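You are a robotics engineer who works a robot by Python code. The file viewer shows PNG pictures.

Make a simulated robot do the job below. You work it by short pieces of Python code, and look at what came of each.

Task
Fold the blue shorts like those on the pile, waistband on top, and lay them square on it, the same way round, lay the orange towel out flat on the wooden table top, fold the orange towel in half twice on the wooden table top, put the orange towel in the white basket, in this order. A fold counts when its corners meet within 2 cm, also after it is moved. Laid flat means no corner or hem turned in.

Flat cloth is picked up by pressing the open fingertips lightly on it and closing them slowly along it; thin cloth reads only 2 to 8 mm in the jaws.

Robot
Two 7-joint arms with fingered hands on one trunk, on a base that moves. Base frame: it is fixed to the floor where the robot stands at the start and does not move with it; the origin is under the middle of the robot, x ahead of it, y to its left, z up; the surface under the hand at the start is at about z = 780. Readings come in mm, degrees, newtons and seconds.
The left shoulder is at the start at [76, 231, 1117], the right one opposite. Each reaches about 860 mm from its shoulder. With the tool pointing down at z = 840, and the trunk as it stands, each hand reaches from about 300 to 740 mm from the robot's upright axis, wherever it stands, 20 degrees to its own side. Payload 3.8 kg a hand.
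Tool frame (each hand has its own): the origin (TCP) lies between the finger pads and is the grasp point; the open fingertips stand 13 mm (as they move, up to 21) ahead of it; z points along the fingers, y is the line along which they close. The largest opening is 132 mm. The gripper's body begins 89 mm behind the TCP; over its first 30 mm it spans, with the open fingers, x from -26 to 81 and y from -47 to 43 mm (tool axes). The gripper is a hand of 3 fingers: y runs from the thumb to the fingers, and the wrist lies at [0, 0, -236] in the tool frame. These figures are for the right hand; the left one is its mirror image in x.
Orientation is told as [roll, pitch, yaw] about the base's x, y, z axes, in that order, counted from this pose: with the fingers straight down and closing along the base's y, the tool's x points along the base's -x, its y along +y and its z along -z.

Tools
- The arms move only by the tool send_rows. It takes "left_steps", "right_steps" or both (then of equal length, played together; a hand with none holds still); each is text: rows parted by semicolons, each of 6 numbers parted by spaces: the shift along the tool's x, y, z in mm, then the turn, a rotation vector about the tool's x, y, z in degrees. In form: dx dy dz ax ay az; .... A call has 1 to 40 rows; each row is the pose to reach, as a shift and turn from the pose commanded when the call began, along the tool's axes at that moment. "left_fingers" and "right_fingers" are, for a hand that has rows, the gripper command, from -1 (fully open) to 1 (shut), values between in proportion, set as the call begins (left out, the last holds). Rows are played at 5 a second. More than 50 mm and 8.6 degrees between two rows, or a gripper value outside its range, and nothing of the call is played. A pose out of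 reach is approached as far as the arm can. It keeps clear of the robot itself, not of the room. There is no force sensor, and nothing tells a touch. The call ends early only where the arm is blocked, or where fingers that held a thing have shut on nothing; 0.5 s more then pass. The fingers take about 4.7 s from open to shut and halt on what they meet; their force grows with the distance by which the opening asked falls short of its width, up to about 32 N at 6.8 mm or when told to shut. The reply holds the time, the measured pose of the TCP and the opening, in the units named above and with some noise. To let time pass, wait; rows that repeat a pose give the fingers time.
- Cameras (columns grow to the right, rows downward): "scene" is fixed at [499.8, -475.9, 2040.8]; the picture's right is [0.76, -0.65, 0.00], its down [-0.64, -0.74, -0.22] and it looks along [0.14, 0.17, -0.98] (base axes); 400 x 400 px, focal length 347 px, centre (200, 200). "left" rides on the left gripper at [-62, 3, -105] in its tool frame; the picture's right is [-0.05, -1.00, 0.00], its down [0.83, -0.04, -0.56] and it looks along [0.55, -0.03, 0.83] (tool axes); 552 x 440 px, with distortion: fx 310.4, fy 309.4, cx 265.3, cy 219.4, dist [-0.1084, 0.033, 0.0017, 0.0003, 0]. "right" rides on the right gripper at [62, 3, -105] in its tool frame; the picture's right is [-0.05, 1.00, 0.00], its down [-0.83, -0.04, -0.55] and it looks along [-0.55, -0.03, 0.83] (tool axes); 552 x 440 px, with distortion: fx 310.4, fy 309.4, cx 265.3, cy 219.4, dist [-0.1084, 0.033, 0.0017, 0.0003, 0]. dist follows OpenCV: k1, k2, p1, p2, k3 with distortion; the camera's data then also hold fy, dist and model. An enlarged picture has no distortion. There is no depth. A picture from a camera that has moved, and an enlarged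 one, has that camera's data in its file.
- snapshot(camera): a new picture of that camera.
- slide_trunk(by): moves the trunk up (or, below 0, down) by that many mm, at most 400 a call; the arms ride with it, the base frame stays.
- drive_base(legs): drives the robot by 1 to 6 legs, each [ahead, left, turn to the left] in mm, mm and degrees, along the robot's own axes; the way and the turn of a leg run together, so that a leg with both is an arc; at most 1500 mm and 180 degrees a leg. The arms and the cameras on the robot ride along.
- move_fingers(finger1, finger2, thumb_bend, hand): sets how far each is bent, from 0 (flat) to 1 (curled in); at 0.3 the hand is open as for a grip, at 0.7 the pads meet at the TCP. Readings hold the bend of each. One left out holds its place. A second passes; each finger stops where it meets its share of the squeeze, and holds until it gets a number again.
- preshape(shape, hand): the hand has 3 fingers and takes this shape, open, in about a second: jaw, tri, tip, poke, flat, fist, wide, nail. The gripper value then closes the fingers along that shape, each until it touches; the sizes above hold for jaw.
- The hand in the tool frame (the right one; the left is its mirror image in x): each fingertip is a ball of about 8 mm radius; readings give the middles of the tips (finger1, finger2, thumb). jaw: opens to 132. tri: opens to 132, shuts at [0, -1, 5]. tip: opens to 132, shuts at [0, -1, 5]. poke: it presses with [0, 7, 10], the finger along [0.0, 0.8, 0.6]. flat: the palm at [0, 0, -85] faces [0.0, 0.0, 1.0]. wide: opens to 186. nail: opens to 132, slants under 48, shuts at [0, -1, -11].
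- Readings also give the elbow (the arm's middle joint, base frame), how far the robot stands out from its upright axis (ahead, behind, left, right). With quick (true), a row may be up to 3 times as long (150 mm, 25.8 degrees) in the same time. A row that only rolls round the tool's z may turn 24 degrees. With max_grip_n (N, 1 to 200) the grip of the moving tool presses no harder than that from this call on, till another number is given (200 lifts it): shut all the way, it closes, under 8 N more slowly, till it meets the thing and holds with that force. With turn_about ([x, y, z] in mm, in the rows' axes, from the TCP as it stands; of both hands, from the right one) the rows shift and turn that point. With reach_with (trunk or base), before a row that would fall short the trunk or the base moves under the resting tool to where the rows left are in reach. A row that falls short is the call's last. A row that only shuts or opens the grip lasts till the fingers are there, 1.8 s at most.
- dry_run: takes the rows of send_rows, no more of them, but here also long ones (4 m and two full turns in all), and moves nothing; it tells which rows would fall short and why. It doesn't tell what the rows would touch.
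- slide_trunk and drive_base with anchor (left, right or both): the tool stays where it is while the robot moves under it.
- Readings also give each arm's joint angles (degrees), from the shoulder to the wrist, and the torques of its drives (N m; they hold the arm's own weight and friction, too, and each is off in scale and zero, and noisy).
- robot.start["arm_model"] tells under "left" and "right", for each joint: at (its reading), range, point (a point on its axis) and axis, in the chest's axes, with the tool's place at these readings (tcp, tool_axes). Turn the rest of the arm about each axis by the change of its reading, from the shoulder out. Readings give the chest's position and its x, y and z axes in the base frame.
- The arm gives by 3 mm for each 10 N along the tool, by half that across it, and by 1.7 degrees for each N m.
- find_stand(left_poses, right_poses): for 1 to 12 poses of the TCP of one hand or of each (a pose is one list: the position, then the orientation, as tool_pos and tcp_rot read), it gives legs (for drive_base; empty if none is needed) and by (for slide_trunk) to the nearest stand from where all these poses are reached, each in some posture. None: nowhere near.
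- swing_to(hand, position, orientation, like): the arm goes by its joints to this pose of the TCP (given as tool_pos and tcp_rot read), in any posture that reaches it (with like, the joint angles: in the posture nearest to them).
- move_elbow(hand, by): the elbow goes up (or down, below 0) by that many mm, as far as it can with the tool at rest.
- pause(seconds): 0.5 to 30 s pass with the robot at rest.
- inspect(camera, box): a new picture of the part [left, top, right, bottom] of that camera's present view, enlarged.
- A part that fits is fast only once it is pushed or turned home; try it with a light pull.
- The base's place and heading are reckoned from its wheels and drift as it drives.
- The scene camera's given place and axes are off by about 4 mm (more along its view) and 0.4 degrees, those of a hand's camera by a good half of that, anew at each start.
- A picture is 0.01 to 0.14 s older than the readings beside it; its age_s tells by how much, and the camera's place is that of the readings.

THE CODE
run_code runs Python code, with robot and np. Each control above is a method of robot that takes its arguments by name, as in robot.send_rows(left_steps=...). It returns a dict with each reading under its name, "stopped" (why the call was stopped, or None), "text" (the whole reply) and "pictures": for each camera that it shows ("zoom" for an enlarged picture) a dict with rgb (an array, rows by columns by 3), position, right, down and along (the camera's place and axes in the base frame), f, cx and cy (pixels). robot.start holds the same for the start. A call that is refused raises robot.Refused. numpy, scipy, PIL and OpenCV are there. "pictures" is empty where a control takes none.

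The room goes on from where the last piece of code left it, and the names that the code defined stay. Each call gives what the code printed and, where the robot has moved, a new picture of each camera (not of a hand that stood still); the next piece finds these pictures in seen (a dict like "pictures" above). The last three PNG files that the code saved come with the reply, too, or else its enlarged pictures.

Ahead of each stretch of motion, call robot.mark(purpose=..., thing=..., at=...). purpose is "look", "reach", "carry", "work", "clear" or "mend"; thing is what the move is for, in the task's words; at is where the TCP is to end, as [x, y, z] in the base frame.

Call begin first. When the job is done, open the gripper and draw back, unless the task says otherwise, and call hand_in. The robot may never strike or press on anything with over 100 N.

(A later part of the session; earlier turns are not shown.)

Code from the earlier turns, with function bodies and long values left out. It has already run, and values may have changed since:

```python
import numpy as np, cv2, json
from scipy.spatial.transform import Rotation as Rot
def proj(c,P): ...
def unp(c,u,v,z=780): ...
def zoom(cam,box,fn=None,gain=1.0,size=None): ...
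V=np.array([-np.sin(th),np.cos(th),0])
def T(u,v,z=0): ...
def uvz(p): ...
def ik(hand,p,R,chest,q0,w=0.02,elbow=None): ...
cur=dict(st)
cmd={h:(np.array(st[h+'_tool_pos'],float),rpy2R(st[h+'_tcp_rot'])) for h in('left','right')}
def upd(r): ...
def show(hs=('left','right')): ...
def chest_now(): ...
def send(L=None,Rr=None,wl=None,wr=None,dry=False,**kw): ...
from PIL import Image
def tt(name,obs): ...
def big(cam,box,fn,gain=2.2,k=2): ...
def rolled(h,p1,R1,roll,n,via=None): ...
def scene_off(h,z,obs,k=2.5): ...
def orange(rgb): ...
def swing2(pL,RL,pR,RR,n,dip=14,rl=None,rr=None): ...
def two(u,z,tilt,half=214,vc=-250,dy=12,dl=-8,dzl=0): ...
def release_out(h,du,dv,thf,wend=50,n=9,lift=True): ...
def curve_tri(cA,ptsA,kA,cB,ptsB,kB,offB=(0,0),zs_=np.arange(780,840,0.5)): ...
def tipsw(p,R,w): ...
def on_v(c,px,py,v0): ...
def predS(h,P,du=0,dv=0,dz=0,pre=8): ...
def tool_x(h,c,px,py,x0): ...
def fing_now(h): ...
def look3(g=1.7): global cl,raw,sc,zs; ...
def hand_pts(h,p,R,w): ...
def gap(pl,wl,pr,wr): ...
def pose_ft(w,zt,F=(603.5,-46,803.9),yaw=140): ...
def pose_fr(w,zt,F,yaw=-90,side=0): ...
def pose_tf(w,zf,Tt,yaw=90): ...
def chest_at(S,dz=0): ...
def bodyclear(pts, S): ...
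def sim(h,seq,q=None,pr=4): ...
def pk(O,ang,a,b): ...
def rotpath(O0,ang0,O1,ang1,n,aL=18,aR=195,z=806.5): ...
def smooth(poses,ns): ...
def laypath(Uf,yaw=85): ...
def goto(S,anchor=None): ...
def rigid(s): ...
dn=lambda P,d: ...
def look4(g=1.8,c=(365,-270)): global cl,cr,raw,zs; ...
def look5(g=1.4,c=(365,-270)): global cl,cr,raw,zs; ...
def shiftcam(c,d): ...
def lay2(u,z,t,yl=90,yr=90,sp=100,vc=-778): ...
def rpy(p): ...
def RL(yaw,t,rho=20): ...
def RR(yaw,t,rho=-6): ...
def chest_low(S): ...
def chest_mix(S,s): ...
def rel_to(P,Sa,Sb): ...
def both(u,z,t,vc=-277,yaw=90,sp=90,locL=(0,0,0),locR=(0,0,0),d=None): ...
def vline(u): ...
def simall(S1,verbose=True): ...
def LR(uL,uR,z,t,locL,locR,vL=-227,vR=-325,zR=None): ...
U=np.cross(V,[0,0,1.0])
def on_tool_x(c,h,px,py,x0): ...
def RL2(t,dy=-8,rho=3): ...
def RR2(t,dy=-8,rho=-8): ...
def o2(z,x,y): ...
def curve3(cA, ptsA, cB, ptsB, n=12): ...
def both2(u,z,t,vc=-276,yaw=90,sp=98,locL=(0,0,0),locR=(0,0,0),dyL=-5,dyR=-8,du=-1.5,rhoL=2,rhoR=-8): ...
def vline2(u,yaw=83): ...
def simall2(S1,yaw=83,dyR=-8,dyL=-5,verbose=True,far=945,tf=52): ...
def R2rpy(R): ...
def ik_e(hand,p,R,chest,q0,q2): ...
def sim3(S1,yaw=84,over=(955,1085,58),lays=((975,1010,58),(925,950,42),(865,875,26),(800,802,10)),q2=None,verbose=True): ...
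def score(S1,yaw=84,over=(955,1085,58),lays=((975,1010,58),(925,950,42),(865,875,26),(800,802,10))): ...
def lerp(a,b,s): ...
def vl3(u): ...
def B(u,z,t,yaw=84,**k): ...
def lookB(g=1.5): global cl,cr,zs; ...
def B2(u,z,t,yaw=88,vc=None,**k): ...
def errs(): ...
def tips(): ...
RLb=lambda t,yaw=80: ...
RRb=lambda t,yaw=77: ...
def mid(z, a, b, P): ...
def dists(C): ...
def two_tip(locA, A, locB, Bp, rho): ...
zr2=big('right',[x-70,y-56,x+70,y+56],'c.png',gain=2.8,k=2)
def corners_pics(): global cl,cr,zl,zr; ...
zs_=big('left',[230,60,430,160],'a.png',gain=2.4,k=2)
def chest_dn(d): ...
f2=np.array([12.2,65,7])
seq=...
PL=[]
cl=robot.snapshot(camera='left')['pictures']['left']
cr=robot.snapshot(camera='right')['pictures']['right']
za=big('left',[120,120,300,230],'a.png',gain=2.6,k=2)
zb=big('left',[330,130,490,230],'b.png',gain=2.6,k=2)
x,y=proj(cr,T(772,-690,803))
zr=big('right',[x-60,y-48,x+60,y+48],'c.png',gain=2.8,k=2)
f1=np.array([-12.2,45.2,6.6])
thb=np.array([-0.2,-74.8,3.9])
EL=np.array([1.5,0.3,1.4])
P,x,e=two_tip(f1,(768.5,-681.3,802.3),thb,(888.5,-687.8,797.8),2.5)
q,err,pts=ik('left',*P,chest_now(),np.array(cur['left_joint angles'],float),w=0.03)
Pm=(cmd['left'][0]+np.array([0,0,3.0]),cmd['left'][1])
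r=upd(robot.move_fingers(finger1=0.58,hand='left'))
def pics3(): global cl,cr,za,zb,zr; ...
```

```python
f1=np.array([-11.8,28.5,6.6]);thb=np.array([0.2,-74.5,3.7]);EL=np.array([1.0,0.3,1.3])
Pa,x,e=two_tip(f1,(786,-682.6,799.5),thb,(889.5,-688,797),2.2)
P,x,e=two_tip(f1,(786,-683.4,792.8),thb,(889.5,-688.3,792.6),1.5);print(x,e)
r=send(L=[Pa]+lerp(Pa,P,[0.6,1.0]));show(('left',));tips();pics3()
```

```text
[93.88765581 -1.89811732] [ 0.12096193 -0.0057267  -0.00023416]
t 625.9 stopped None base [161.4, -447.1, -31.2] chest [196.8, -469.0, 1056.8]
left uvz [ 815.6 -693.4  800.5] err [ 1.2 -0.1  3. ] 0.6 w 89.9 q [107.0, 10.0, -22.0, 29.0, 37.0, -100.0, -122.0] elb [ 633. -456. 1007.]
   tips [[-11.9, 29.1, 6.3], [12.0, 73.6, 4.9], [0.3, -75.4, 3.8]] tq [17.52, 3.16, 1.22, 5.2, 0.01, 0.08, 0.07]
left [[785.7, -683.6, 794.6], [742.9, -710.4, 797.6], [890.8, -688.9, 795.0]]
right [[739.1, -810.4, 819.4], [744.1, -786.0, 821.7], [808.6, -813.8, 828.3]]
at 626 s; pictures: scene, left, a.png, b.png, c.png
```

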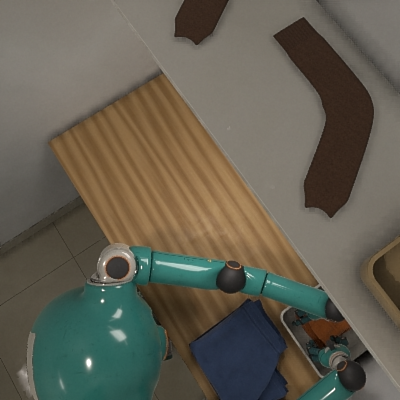

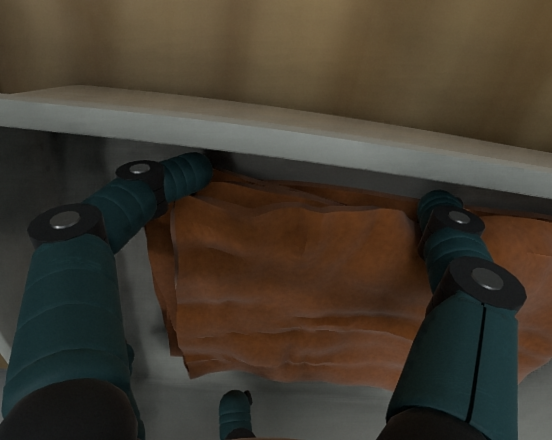

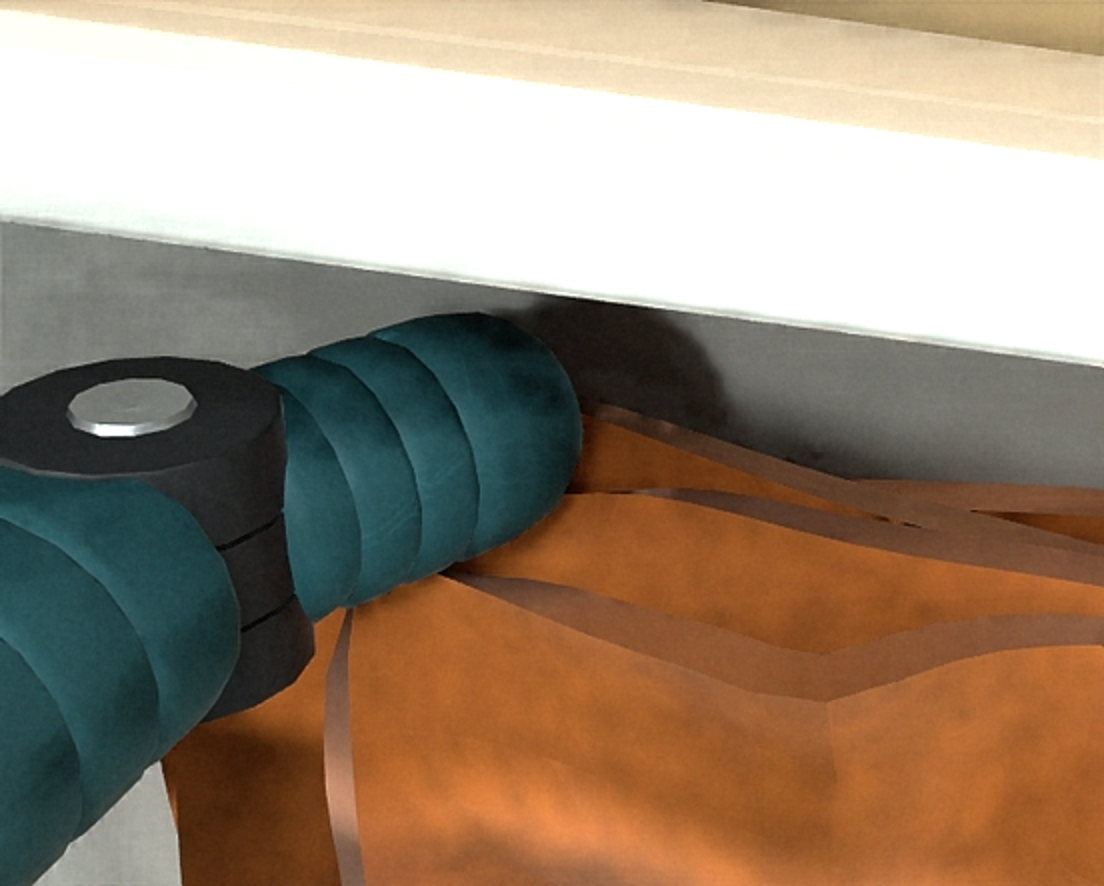

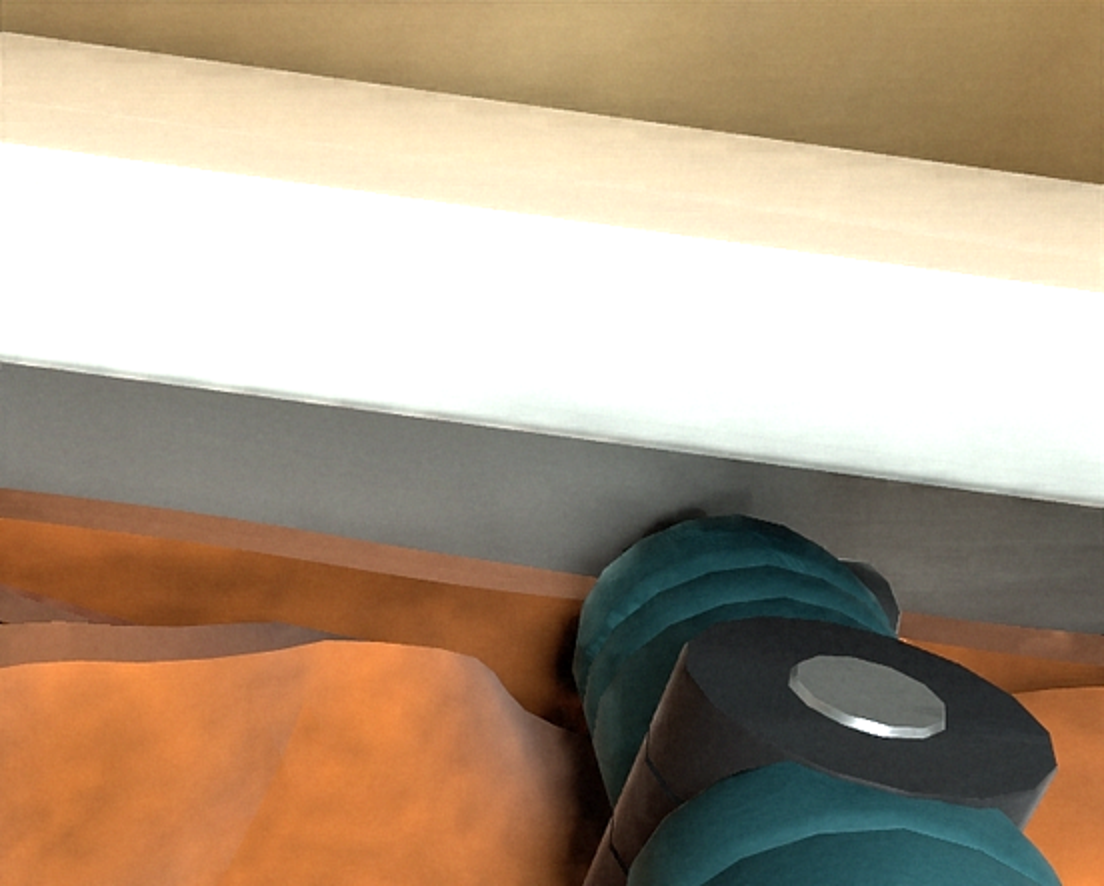

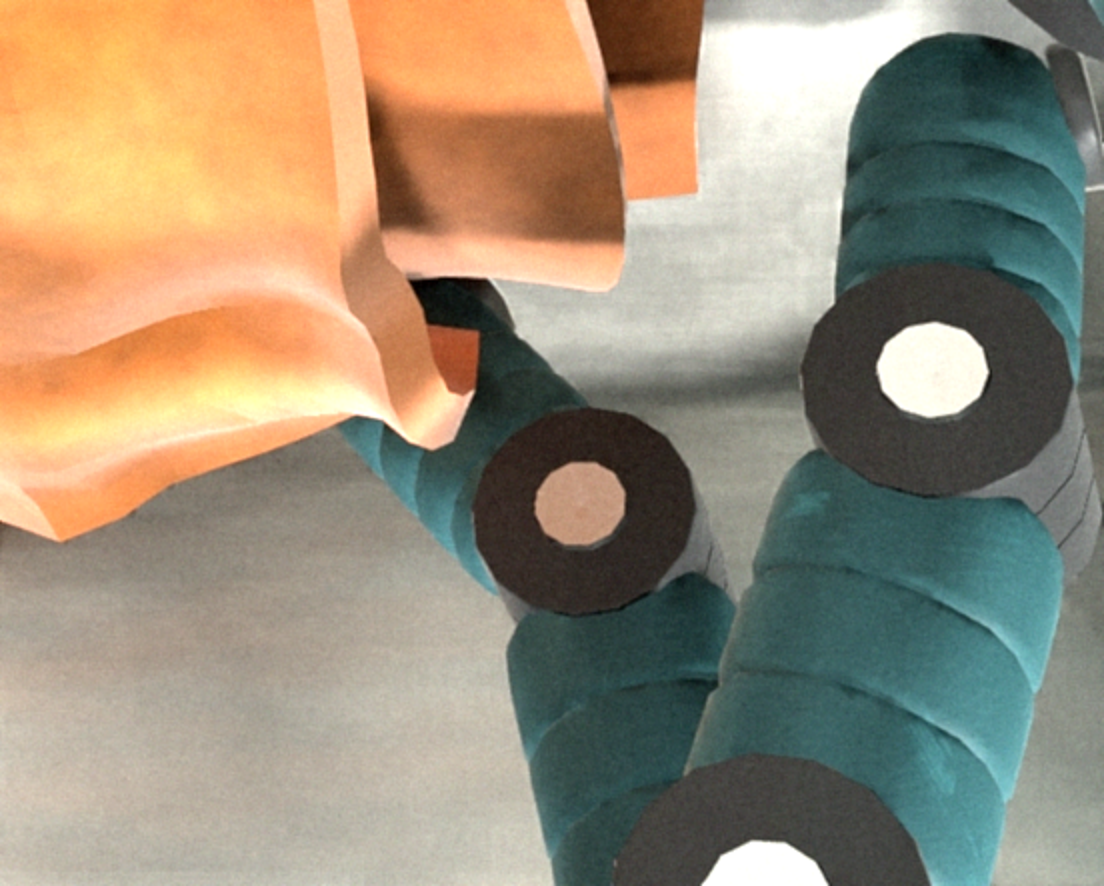

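```python
P,x,e=two_tip(f1,(786,-683.6,791.8),thb,(889.5,-688.3,792.5),1.5)
r=send(L=[P]);show(('left',));tips()
r=upd(robot.move_fingers(finger1=0.51,hand='left'));show(('left',));tips();print(cur['left_bend']);pics3()
```

```text
t 626.3 stopped None base [161.4, -447.1, -31.2] chest [196.7, -469.0, 1056.8]
left uvz [ 815.8 -693.9  800. ] err [ 1.4 -0.4  3.3] 0.6 w 89.9 q [107.0, 10.0, -22.0, 30.0, 37.0, -100.0, -122.0] elb [ 633. -456. 1005.]
   tips [[-11.9, 29.1, 6.3], [12.0, 73.6, 4.9], [0.3, -75.4, 3.8]] tq [17.42, 2.95, 1.65, 4.8, 0.07, 0.2, 0.05]
left [[785.9, -684.1, 793.8], [743.1, -710.9, 796.6], [891.0, -689.4, 795.0]]
right [[739.0, -810.4, 819.6], [744.0, -786.0, 821.9], [808.5, -813.8, 828.5]]
t 627.2 stopped None base [161.4, -447.2, -31.2] chest [196.8, -469.1, 1056.8]
left uvz [ 816.4 -694.1  799.9] err [ 2.  -0.6  3.2] 0.6 w 98.2 q [107.0, 10.0, -22.0, 30.0, 36.0, -100.0, -122.0] elb [ 632. -455. 1005.]
   tips [[-12.1, 38.0, 4.5], [12.0, 73.6, 4.9], [0.3, -75.4, 3.8]] tq [17.17, 2.37, 1.74, 4.96, 0.18, 0.05, 0.09]
left [[777.7, -684.7, 795.6], [743.7, -711.1, 796.4], [891.6, -689.6, 795.1]]
right [[739.1, -810.5, 819.5], [744.1, -786.1, 821.8], [808.6, -813.9, 828.4]]
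[0.52, 0.3, 0.32]
at 627 s; pictures: scene, left, a.png, b.png, c.png
```

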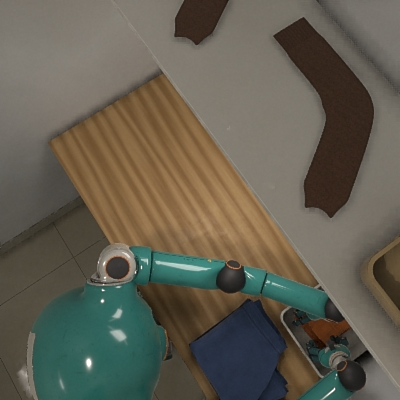

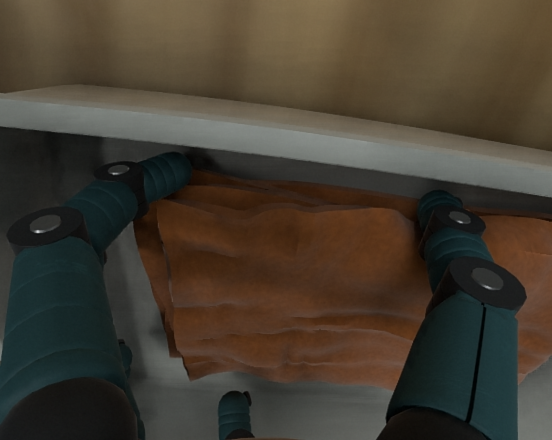

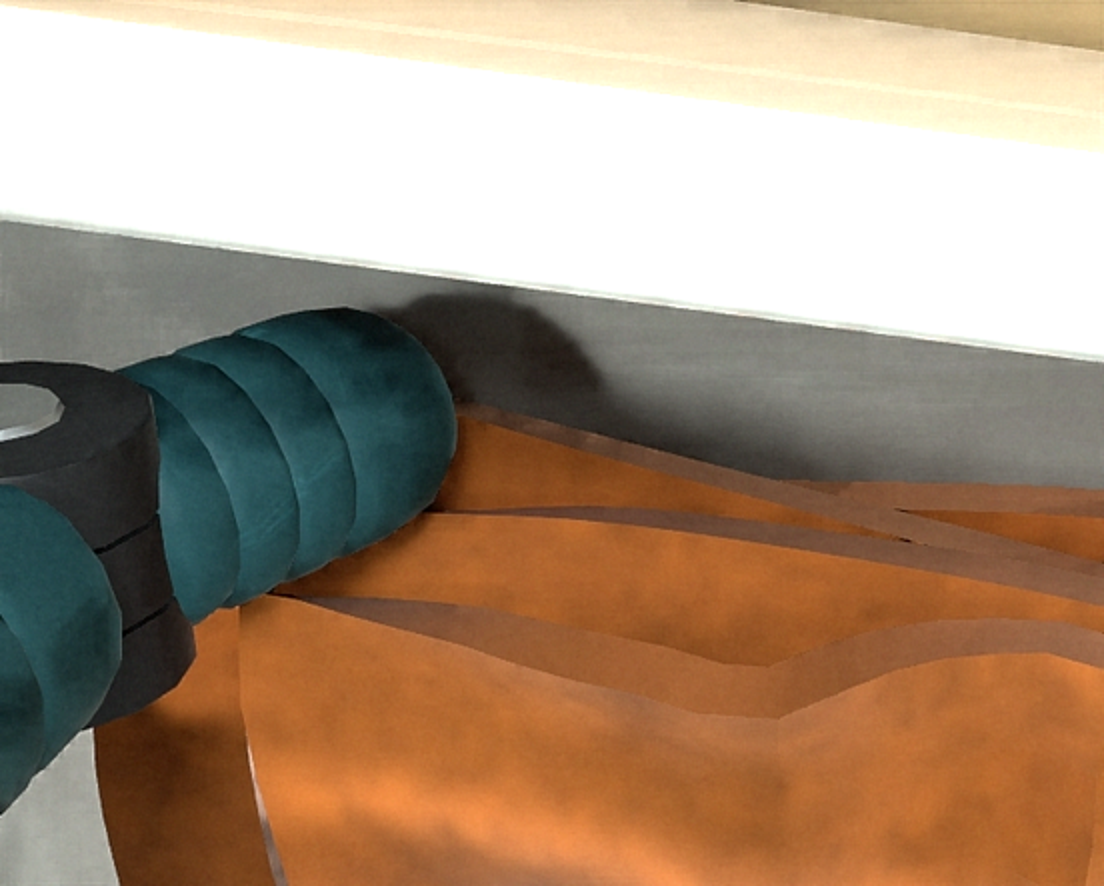

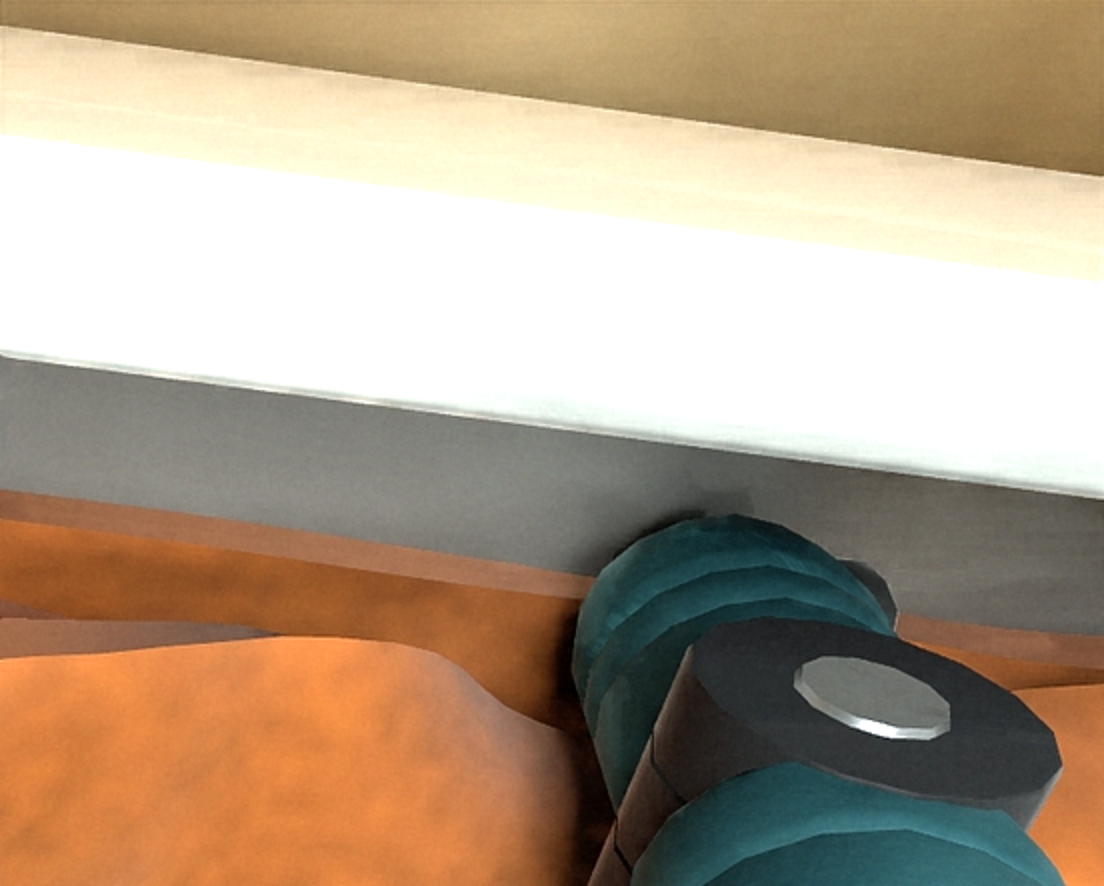

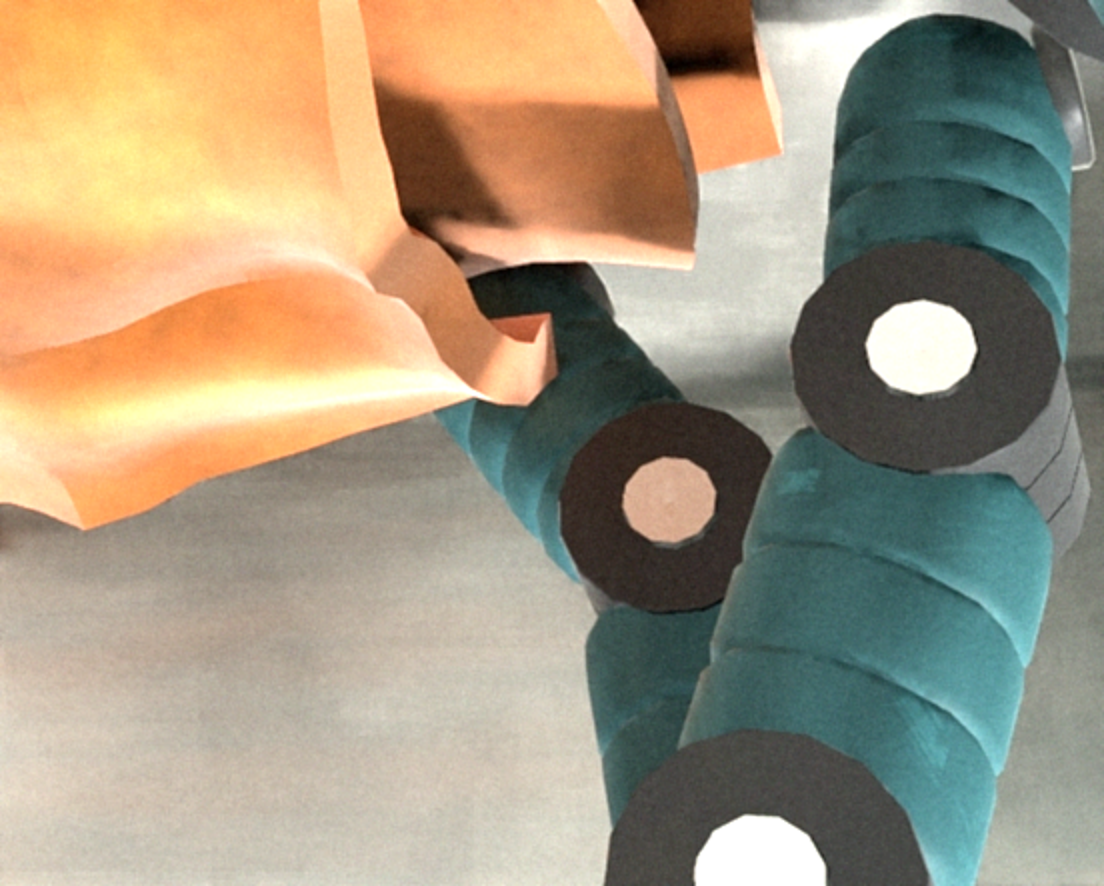

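```python
old=cr
lookB(1.8)
x,y=proj(cr,T(778,-826,796));zr2n=big('right',[x-70,y-56,x+70,y+56],'b.png',gain=2.8,k=2)
print('F1 before',uvz(unp(zr2,803/2,240/2,788.2)).round(1),'L1 corner',uvz(unp(zr,780/2,152/2,786.2)).round(1),'L3',uvz(unp(zr,693/2,268/2,799)).round(1))
```

```text
F1 before [ 762.3 -832.   788.2] L1 corner [ 751.2 -700.3  786.2] L3 [ 758.3 -704.1  799. ]
at 627 s; pictures: a.png, c.png, b.png
```

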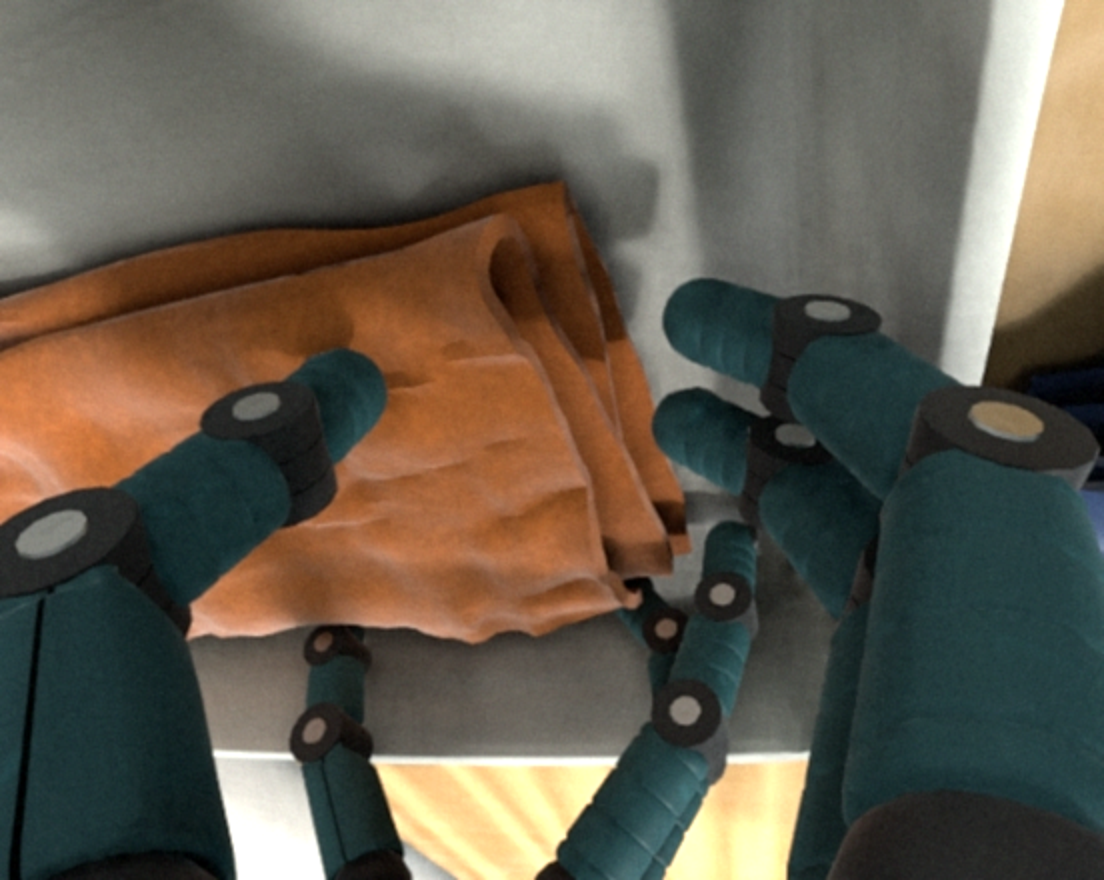

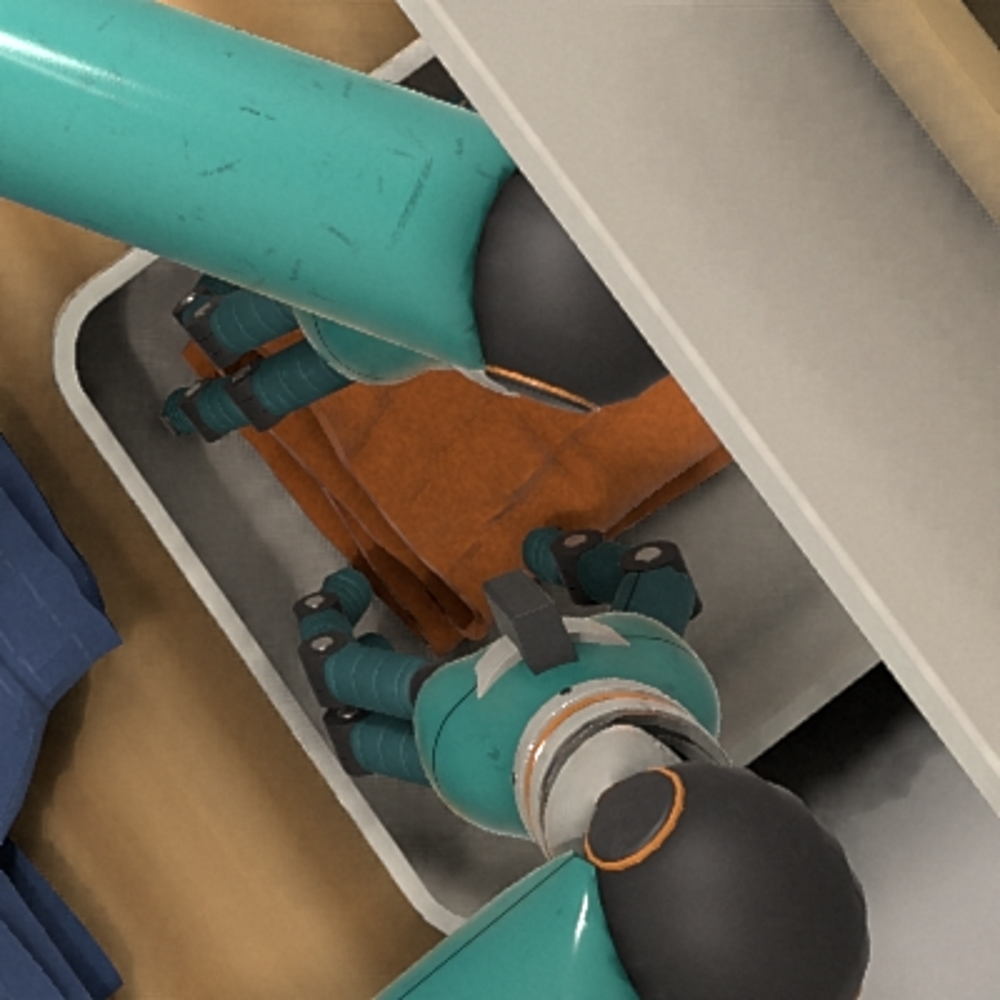

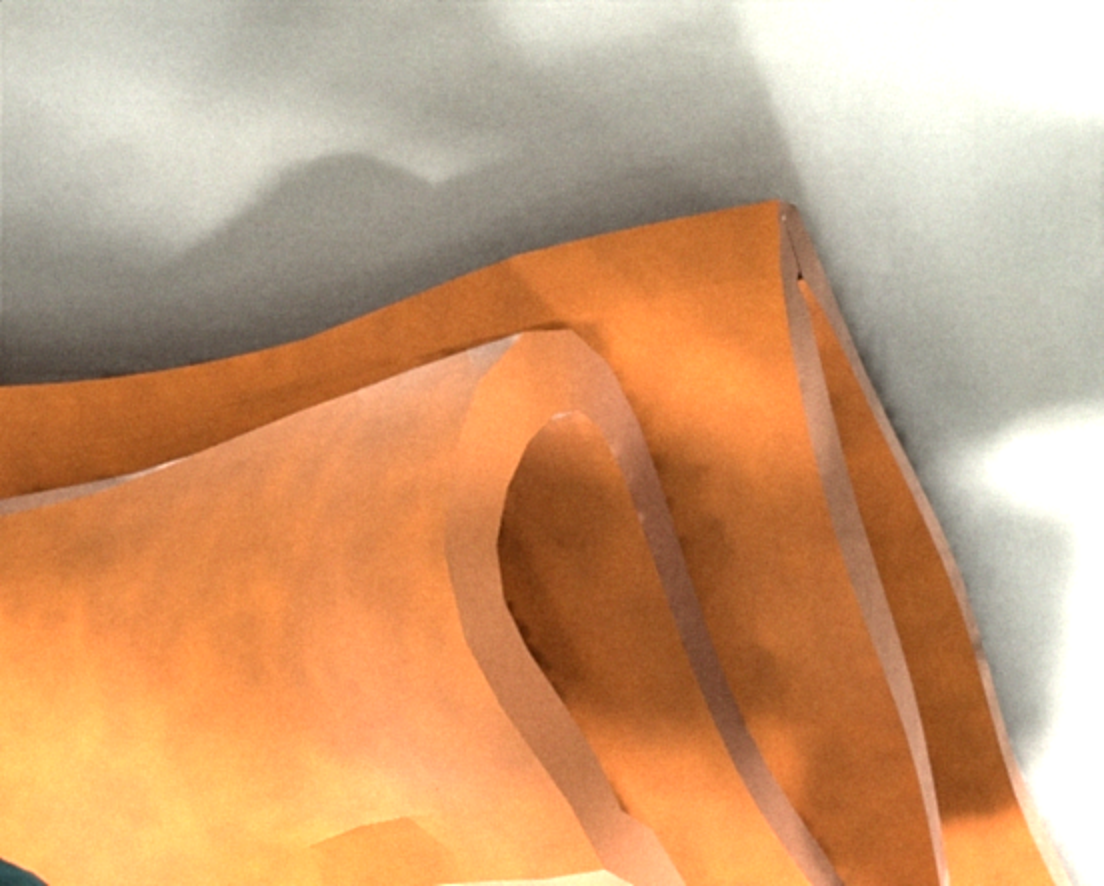

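```python
p0,Rc=cmd['left'];th=p0+Rc@thb
Rz=Rot.from_euler('z',-1.7,degrees=True).as_matrix()
P=(th+Rz@(p0-th),Rz@Rc)
r=send(L=lerp(cmd['left'],P,[0.5,1.0]));show(('left',));tips();print(cur['left_bend']);pics3()
```

```text
t 628.1 stopped None base [161.4, -447.1, -31.2] chest [197.0, -469.1, 1056.7]
left uvz [ 815.4 -691.7  799.1] err [ 1.2 -0.4  2.4] 0.8 w 100.0 q [106.0, 10.0, -22.0, 33.0, 37.0, -101.0, -122.0] elb [ 634. -452.  999.]
   tips [[-12.0, 39.5, 5.9], [12.0, 73.6, 4.9], [0.4, -74.9, 2.2]] tq [17.05, 3.03, 1.89, 4.66, 0.18, -0.31, 0.08]
left [[775.4, -681.5, 793.3], [742.3, -706.8, 795.3], [890.3, -689.2, 796.1]]
right [[739.3, -810.5, 819.5], [744.3, -786.1, 821.8], [808.8, -813.9, 828.4]]
[0.51, 0.3, 0.33]
at 628 s; pictures: scene, a.png, b.png, c.png
```

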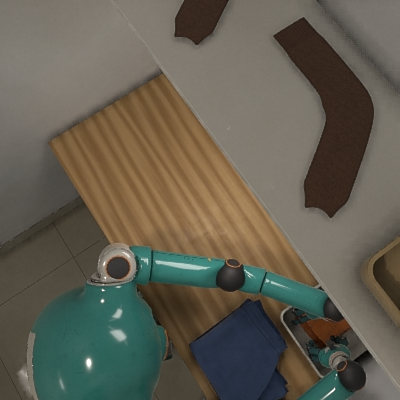

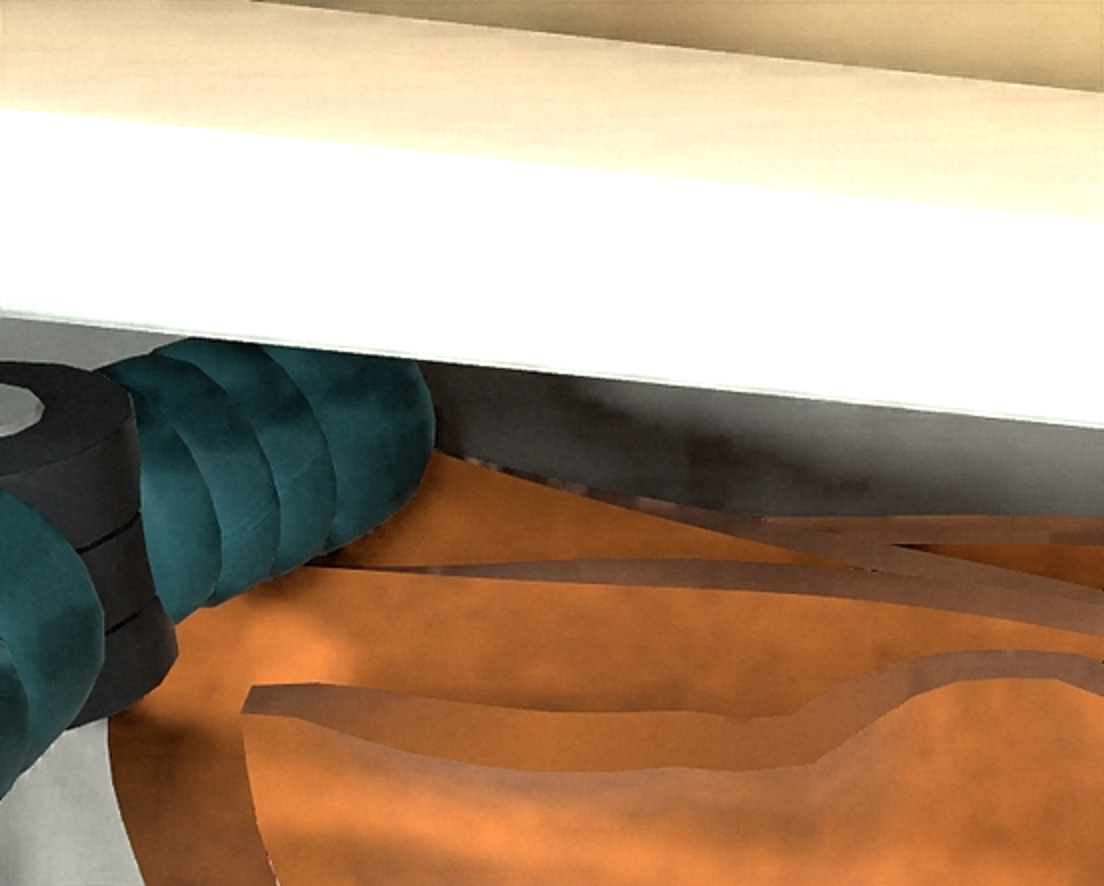

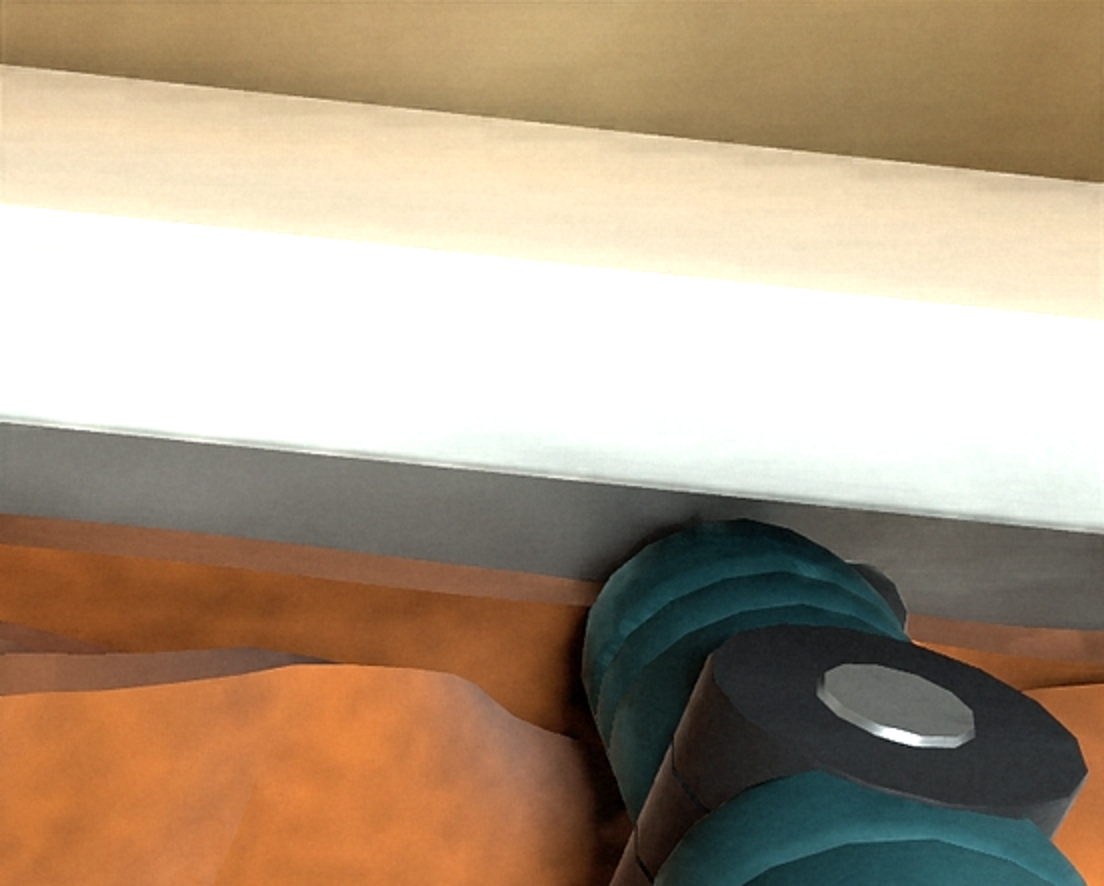

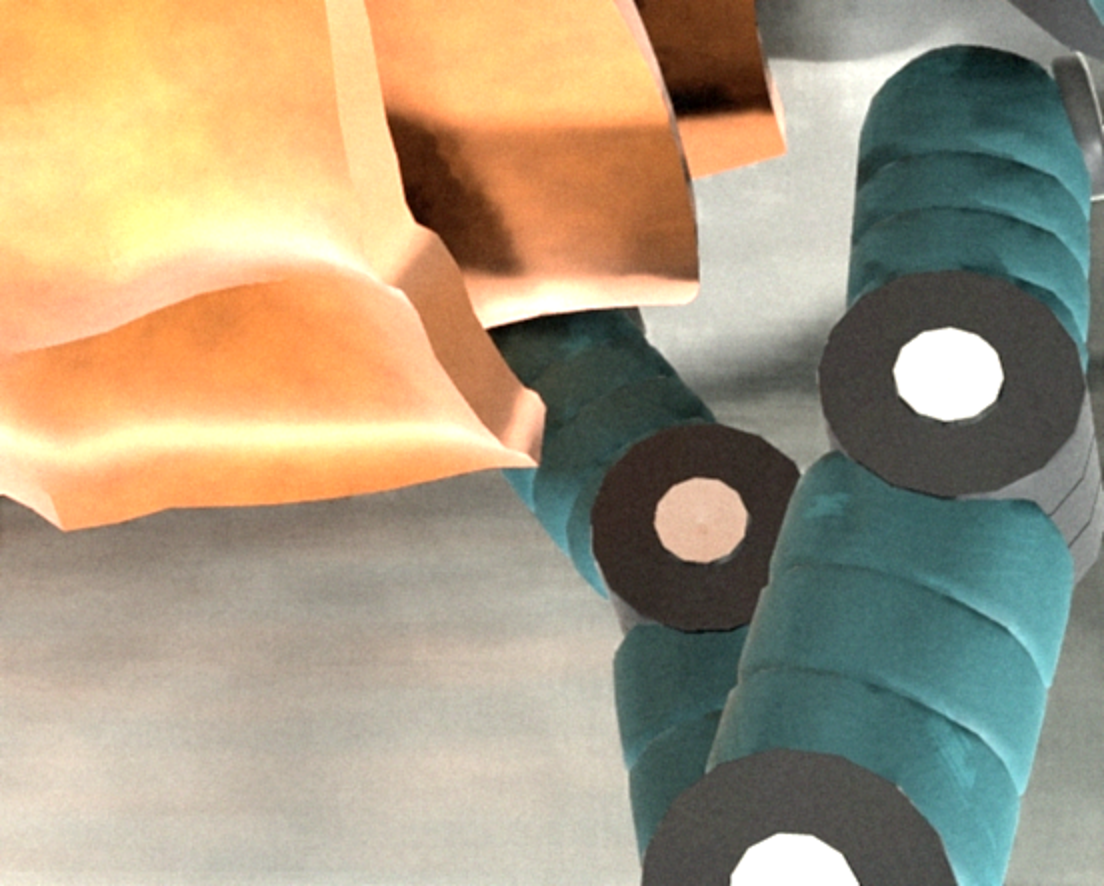

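```python
r=upd(robot.move_fingers(finger1=0.43,hand='left'));show(('left',));tips();print(cur['left_bend']);pics3()
```

```text
t 628.9 stopped None base [161.4, -447.2, -31.2] chest [196.9, -469.2, 1056.8]
left uvz [ 815.5 -691.7  799. ] err [ 1.3 -0.4  2.3] 0.8 w 112.7 q [106.0, 10.0, -22.0, 33.0, 37.0, -101.0, -122.0] elb [ 634. -452.  999.]
   tips [[-11.9, 52.0, 5.9], [12.0, 73.6, 4.9], [0.4, -74.9, 2.2]] tq [17.38, 2.51, 1.56, 4.92, 0.23, -0.22, 0.06]
left [[763.1, -682.1, 793.3], [742.4, -706.8, 795.2], [890.4, -689.2, 796.0]]
right [[739.2, -810.6, 819.5], [744.2, -786.2, 821.8], [808.7, -814.0, 828.4]]
[0.43, 0.3, 0.33]
at 629 s; pictures: scene, left, a.png, b.png, c.png
```

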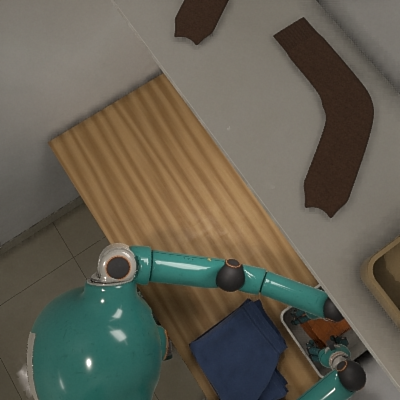

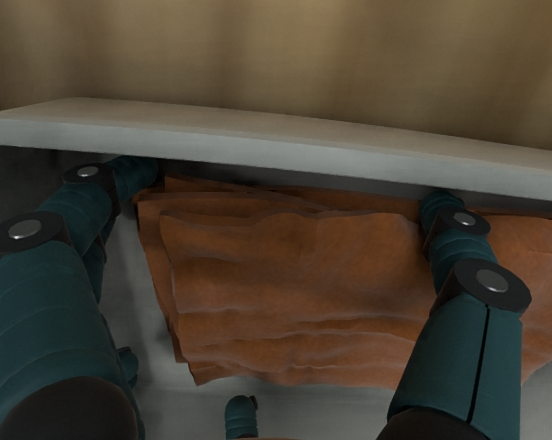

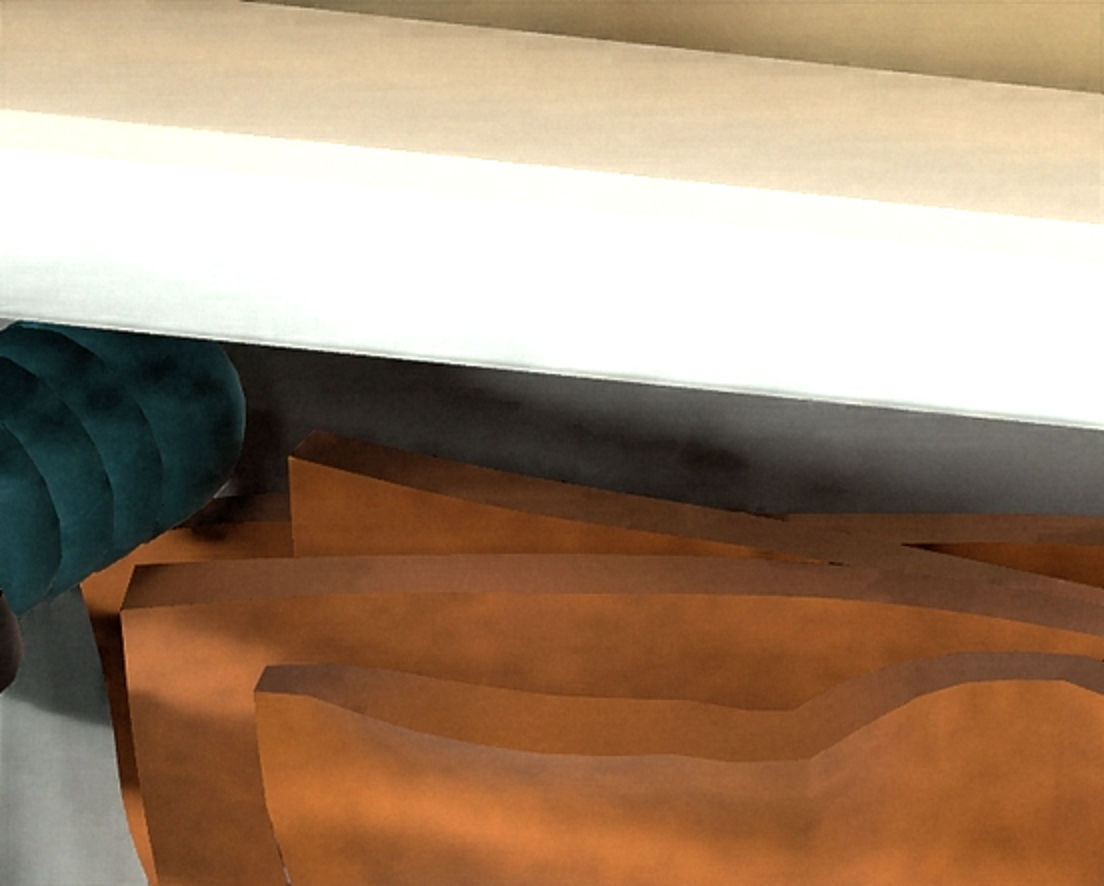

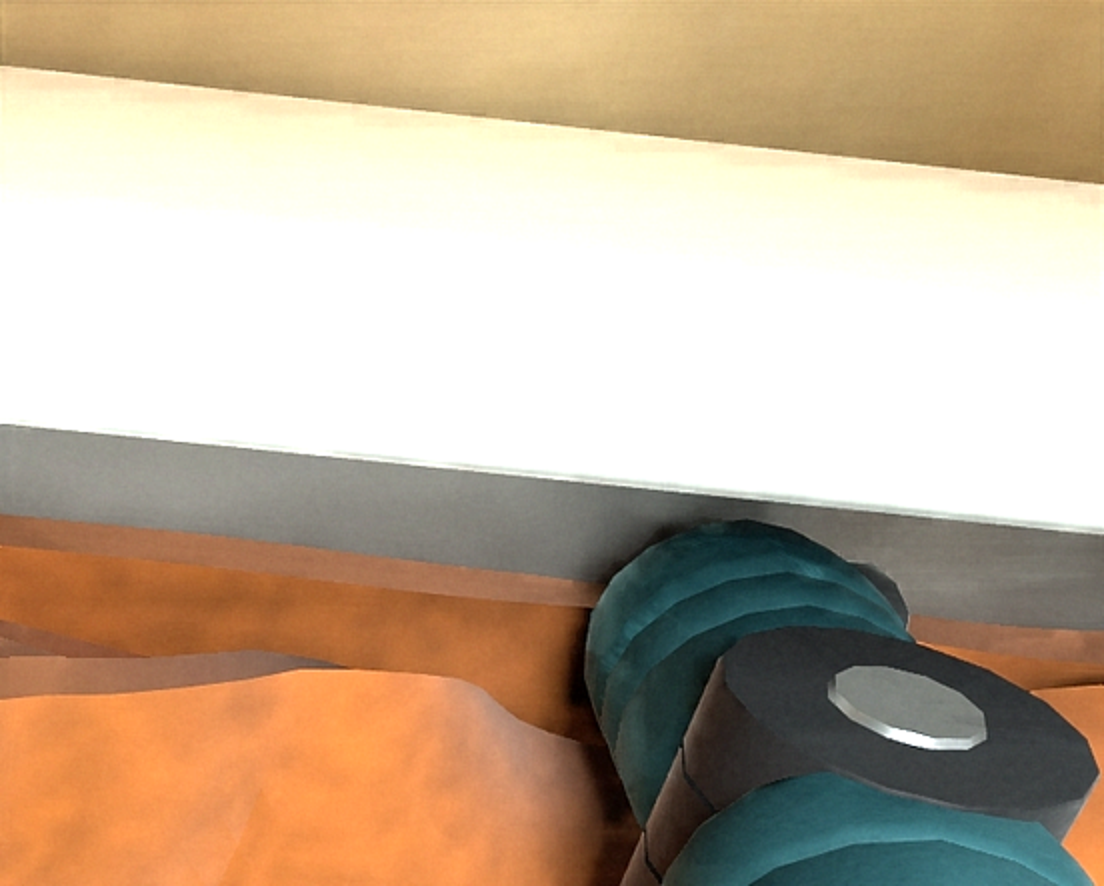

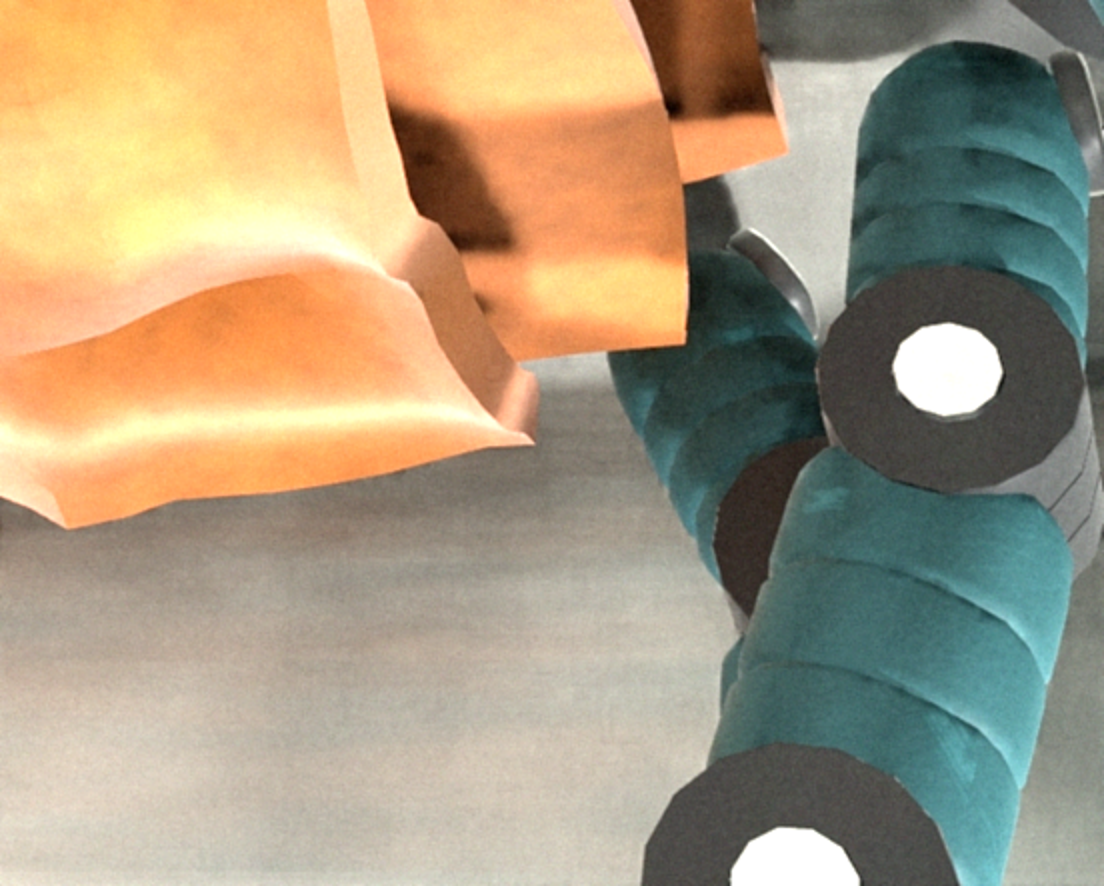

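```python
T3=tt('L3 top',[o2(za,121,610),o2(zr,685,345)])
T4=tt('L4 top',[o2(za,254,693),o2(zr,535,445)])
print('L1 (right cam)',[uvz(unp(zr,787/2,152/2,z)).round(1).tolist() for z in (786.2,788)])
print('L1 edge (left cam)',[uvz(unp(za,x/2,y/2,786.5)).round(1).tolist()[:2] for x,y in ((80,590),(140,545),(200,525),(285,520))])
print('L2',[uvz(unp(za,301/2,443/2,z)).round(1).tolist() for z in (786,788,790.5)])
print(uvz(za['position']))
```

```text
L3 top [ 762.  -695.4  798.9] [2. 2.]
L4 top [ 773.4 -695.4  806.9] [1.6 1.6]
L1 (right cam) [[750.7, -700.2, 786.2], [750.7, -702.5, 788.0]]
L1 edge (left cam) [[755.8, -702.4], [760.7, -698.1], [765.2, -696.0], [771.3, -695.0]]
L2 [[772.9, -689.0, 786.0], [773.5, -687.9, 788.0], [774.3, -686.6, 790.5]]
[ 810.06608112 -626.8272523   901.5       ]
at 629 s; pictures: none, as the robot has not moved
```

```python
import cv2
def rect(c,u0,u1,v0,v1,z,s=8):
    uu=u0+(np.arange(int((u1-u0)*s))+.5)/s;vv=v1-(np.arange(int((v1-v0)*s))+.5)/s
    X,Y=np.meshgrid(uu,vv);P=X[...,None]*U+Y[...,None]*V+np.array([0,0,z])
    uv=proj(c,P).astype(np.float32)
    return cv2.remap(c['rgb'],uv[...,0]-.5,uv[...,1]-.5,cv2.INTER_CUBIC)
def hp(im):
    g=im[...,0].astype(np.float32)+im[...,1];b=cv2.GaussianBlur(g,(0,0),3);m=cv2.GaussianBlur(g,(0,0),16)
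    return np.clip(128+(b/(m+1)-1)*1500,0,255).astype(np.uint8)
zn=zoom('left',[270,160,430,240]);zn2=zoom('left',[440,180,552,260])
A=rect(zs_,815,885,-712,-686,786.5,14);Bn=rect(zn,815,885,-712,-686,786.5,14)
im=np.vstack([np.clip(A*2.5,0,255).astype(np.uint8),np.dstack([hp(A)]*3),np.dstack([hp(Bn)]*3),np.clip(Bn*2.5,0,255).astype(np.uint8)])
Image.fromarray(im).save('a.png')
```

```text
at 629 s; pictures: a.png
```

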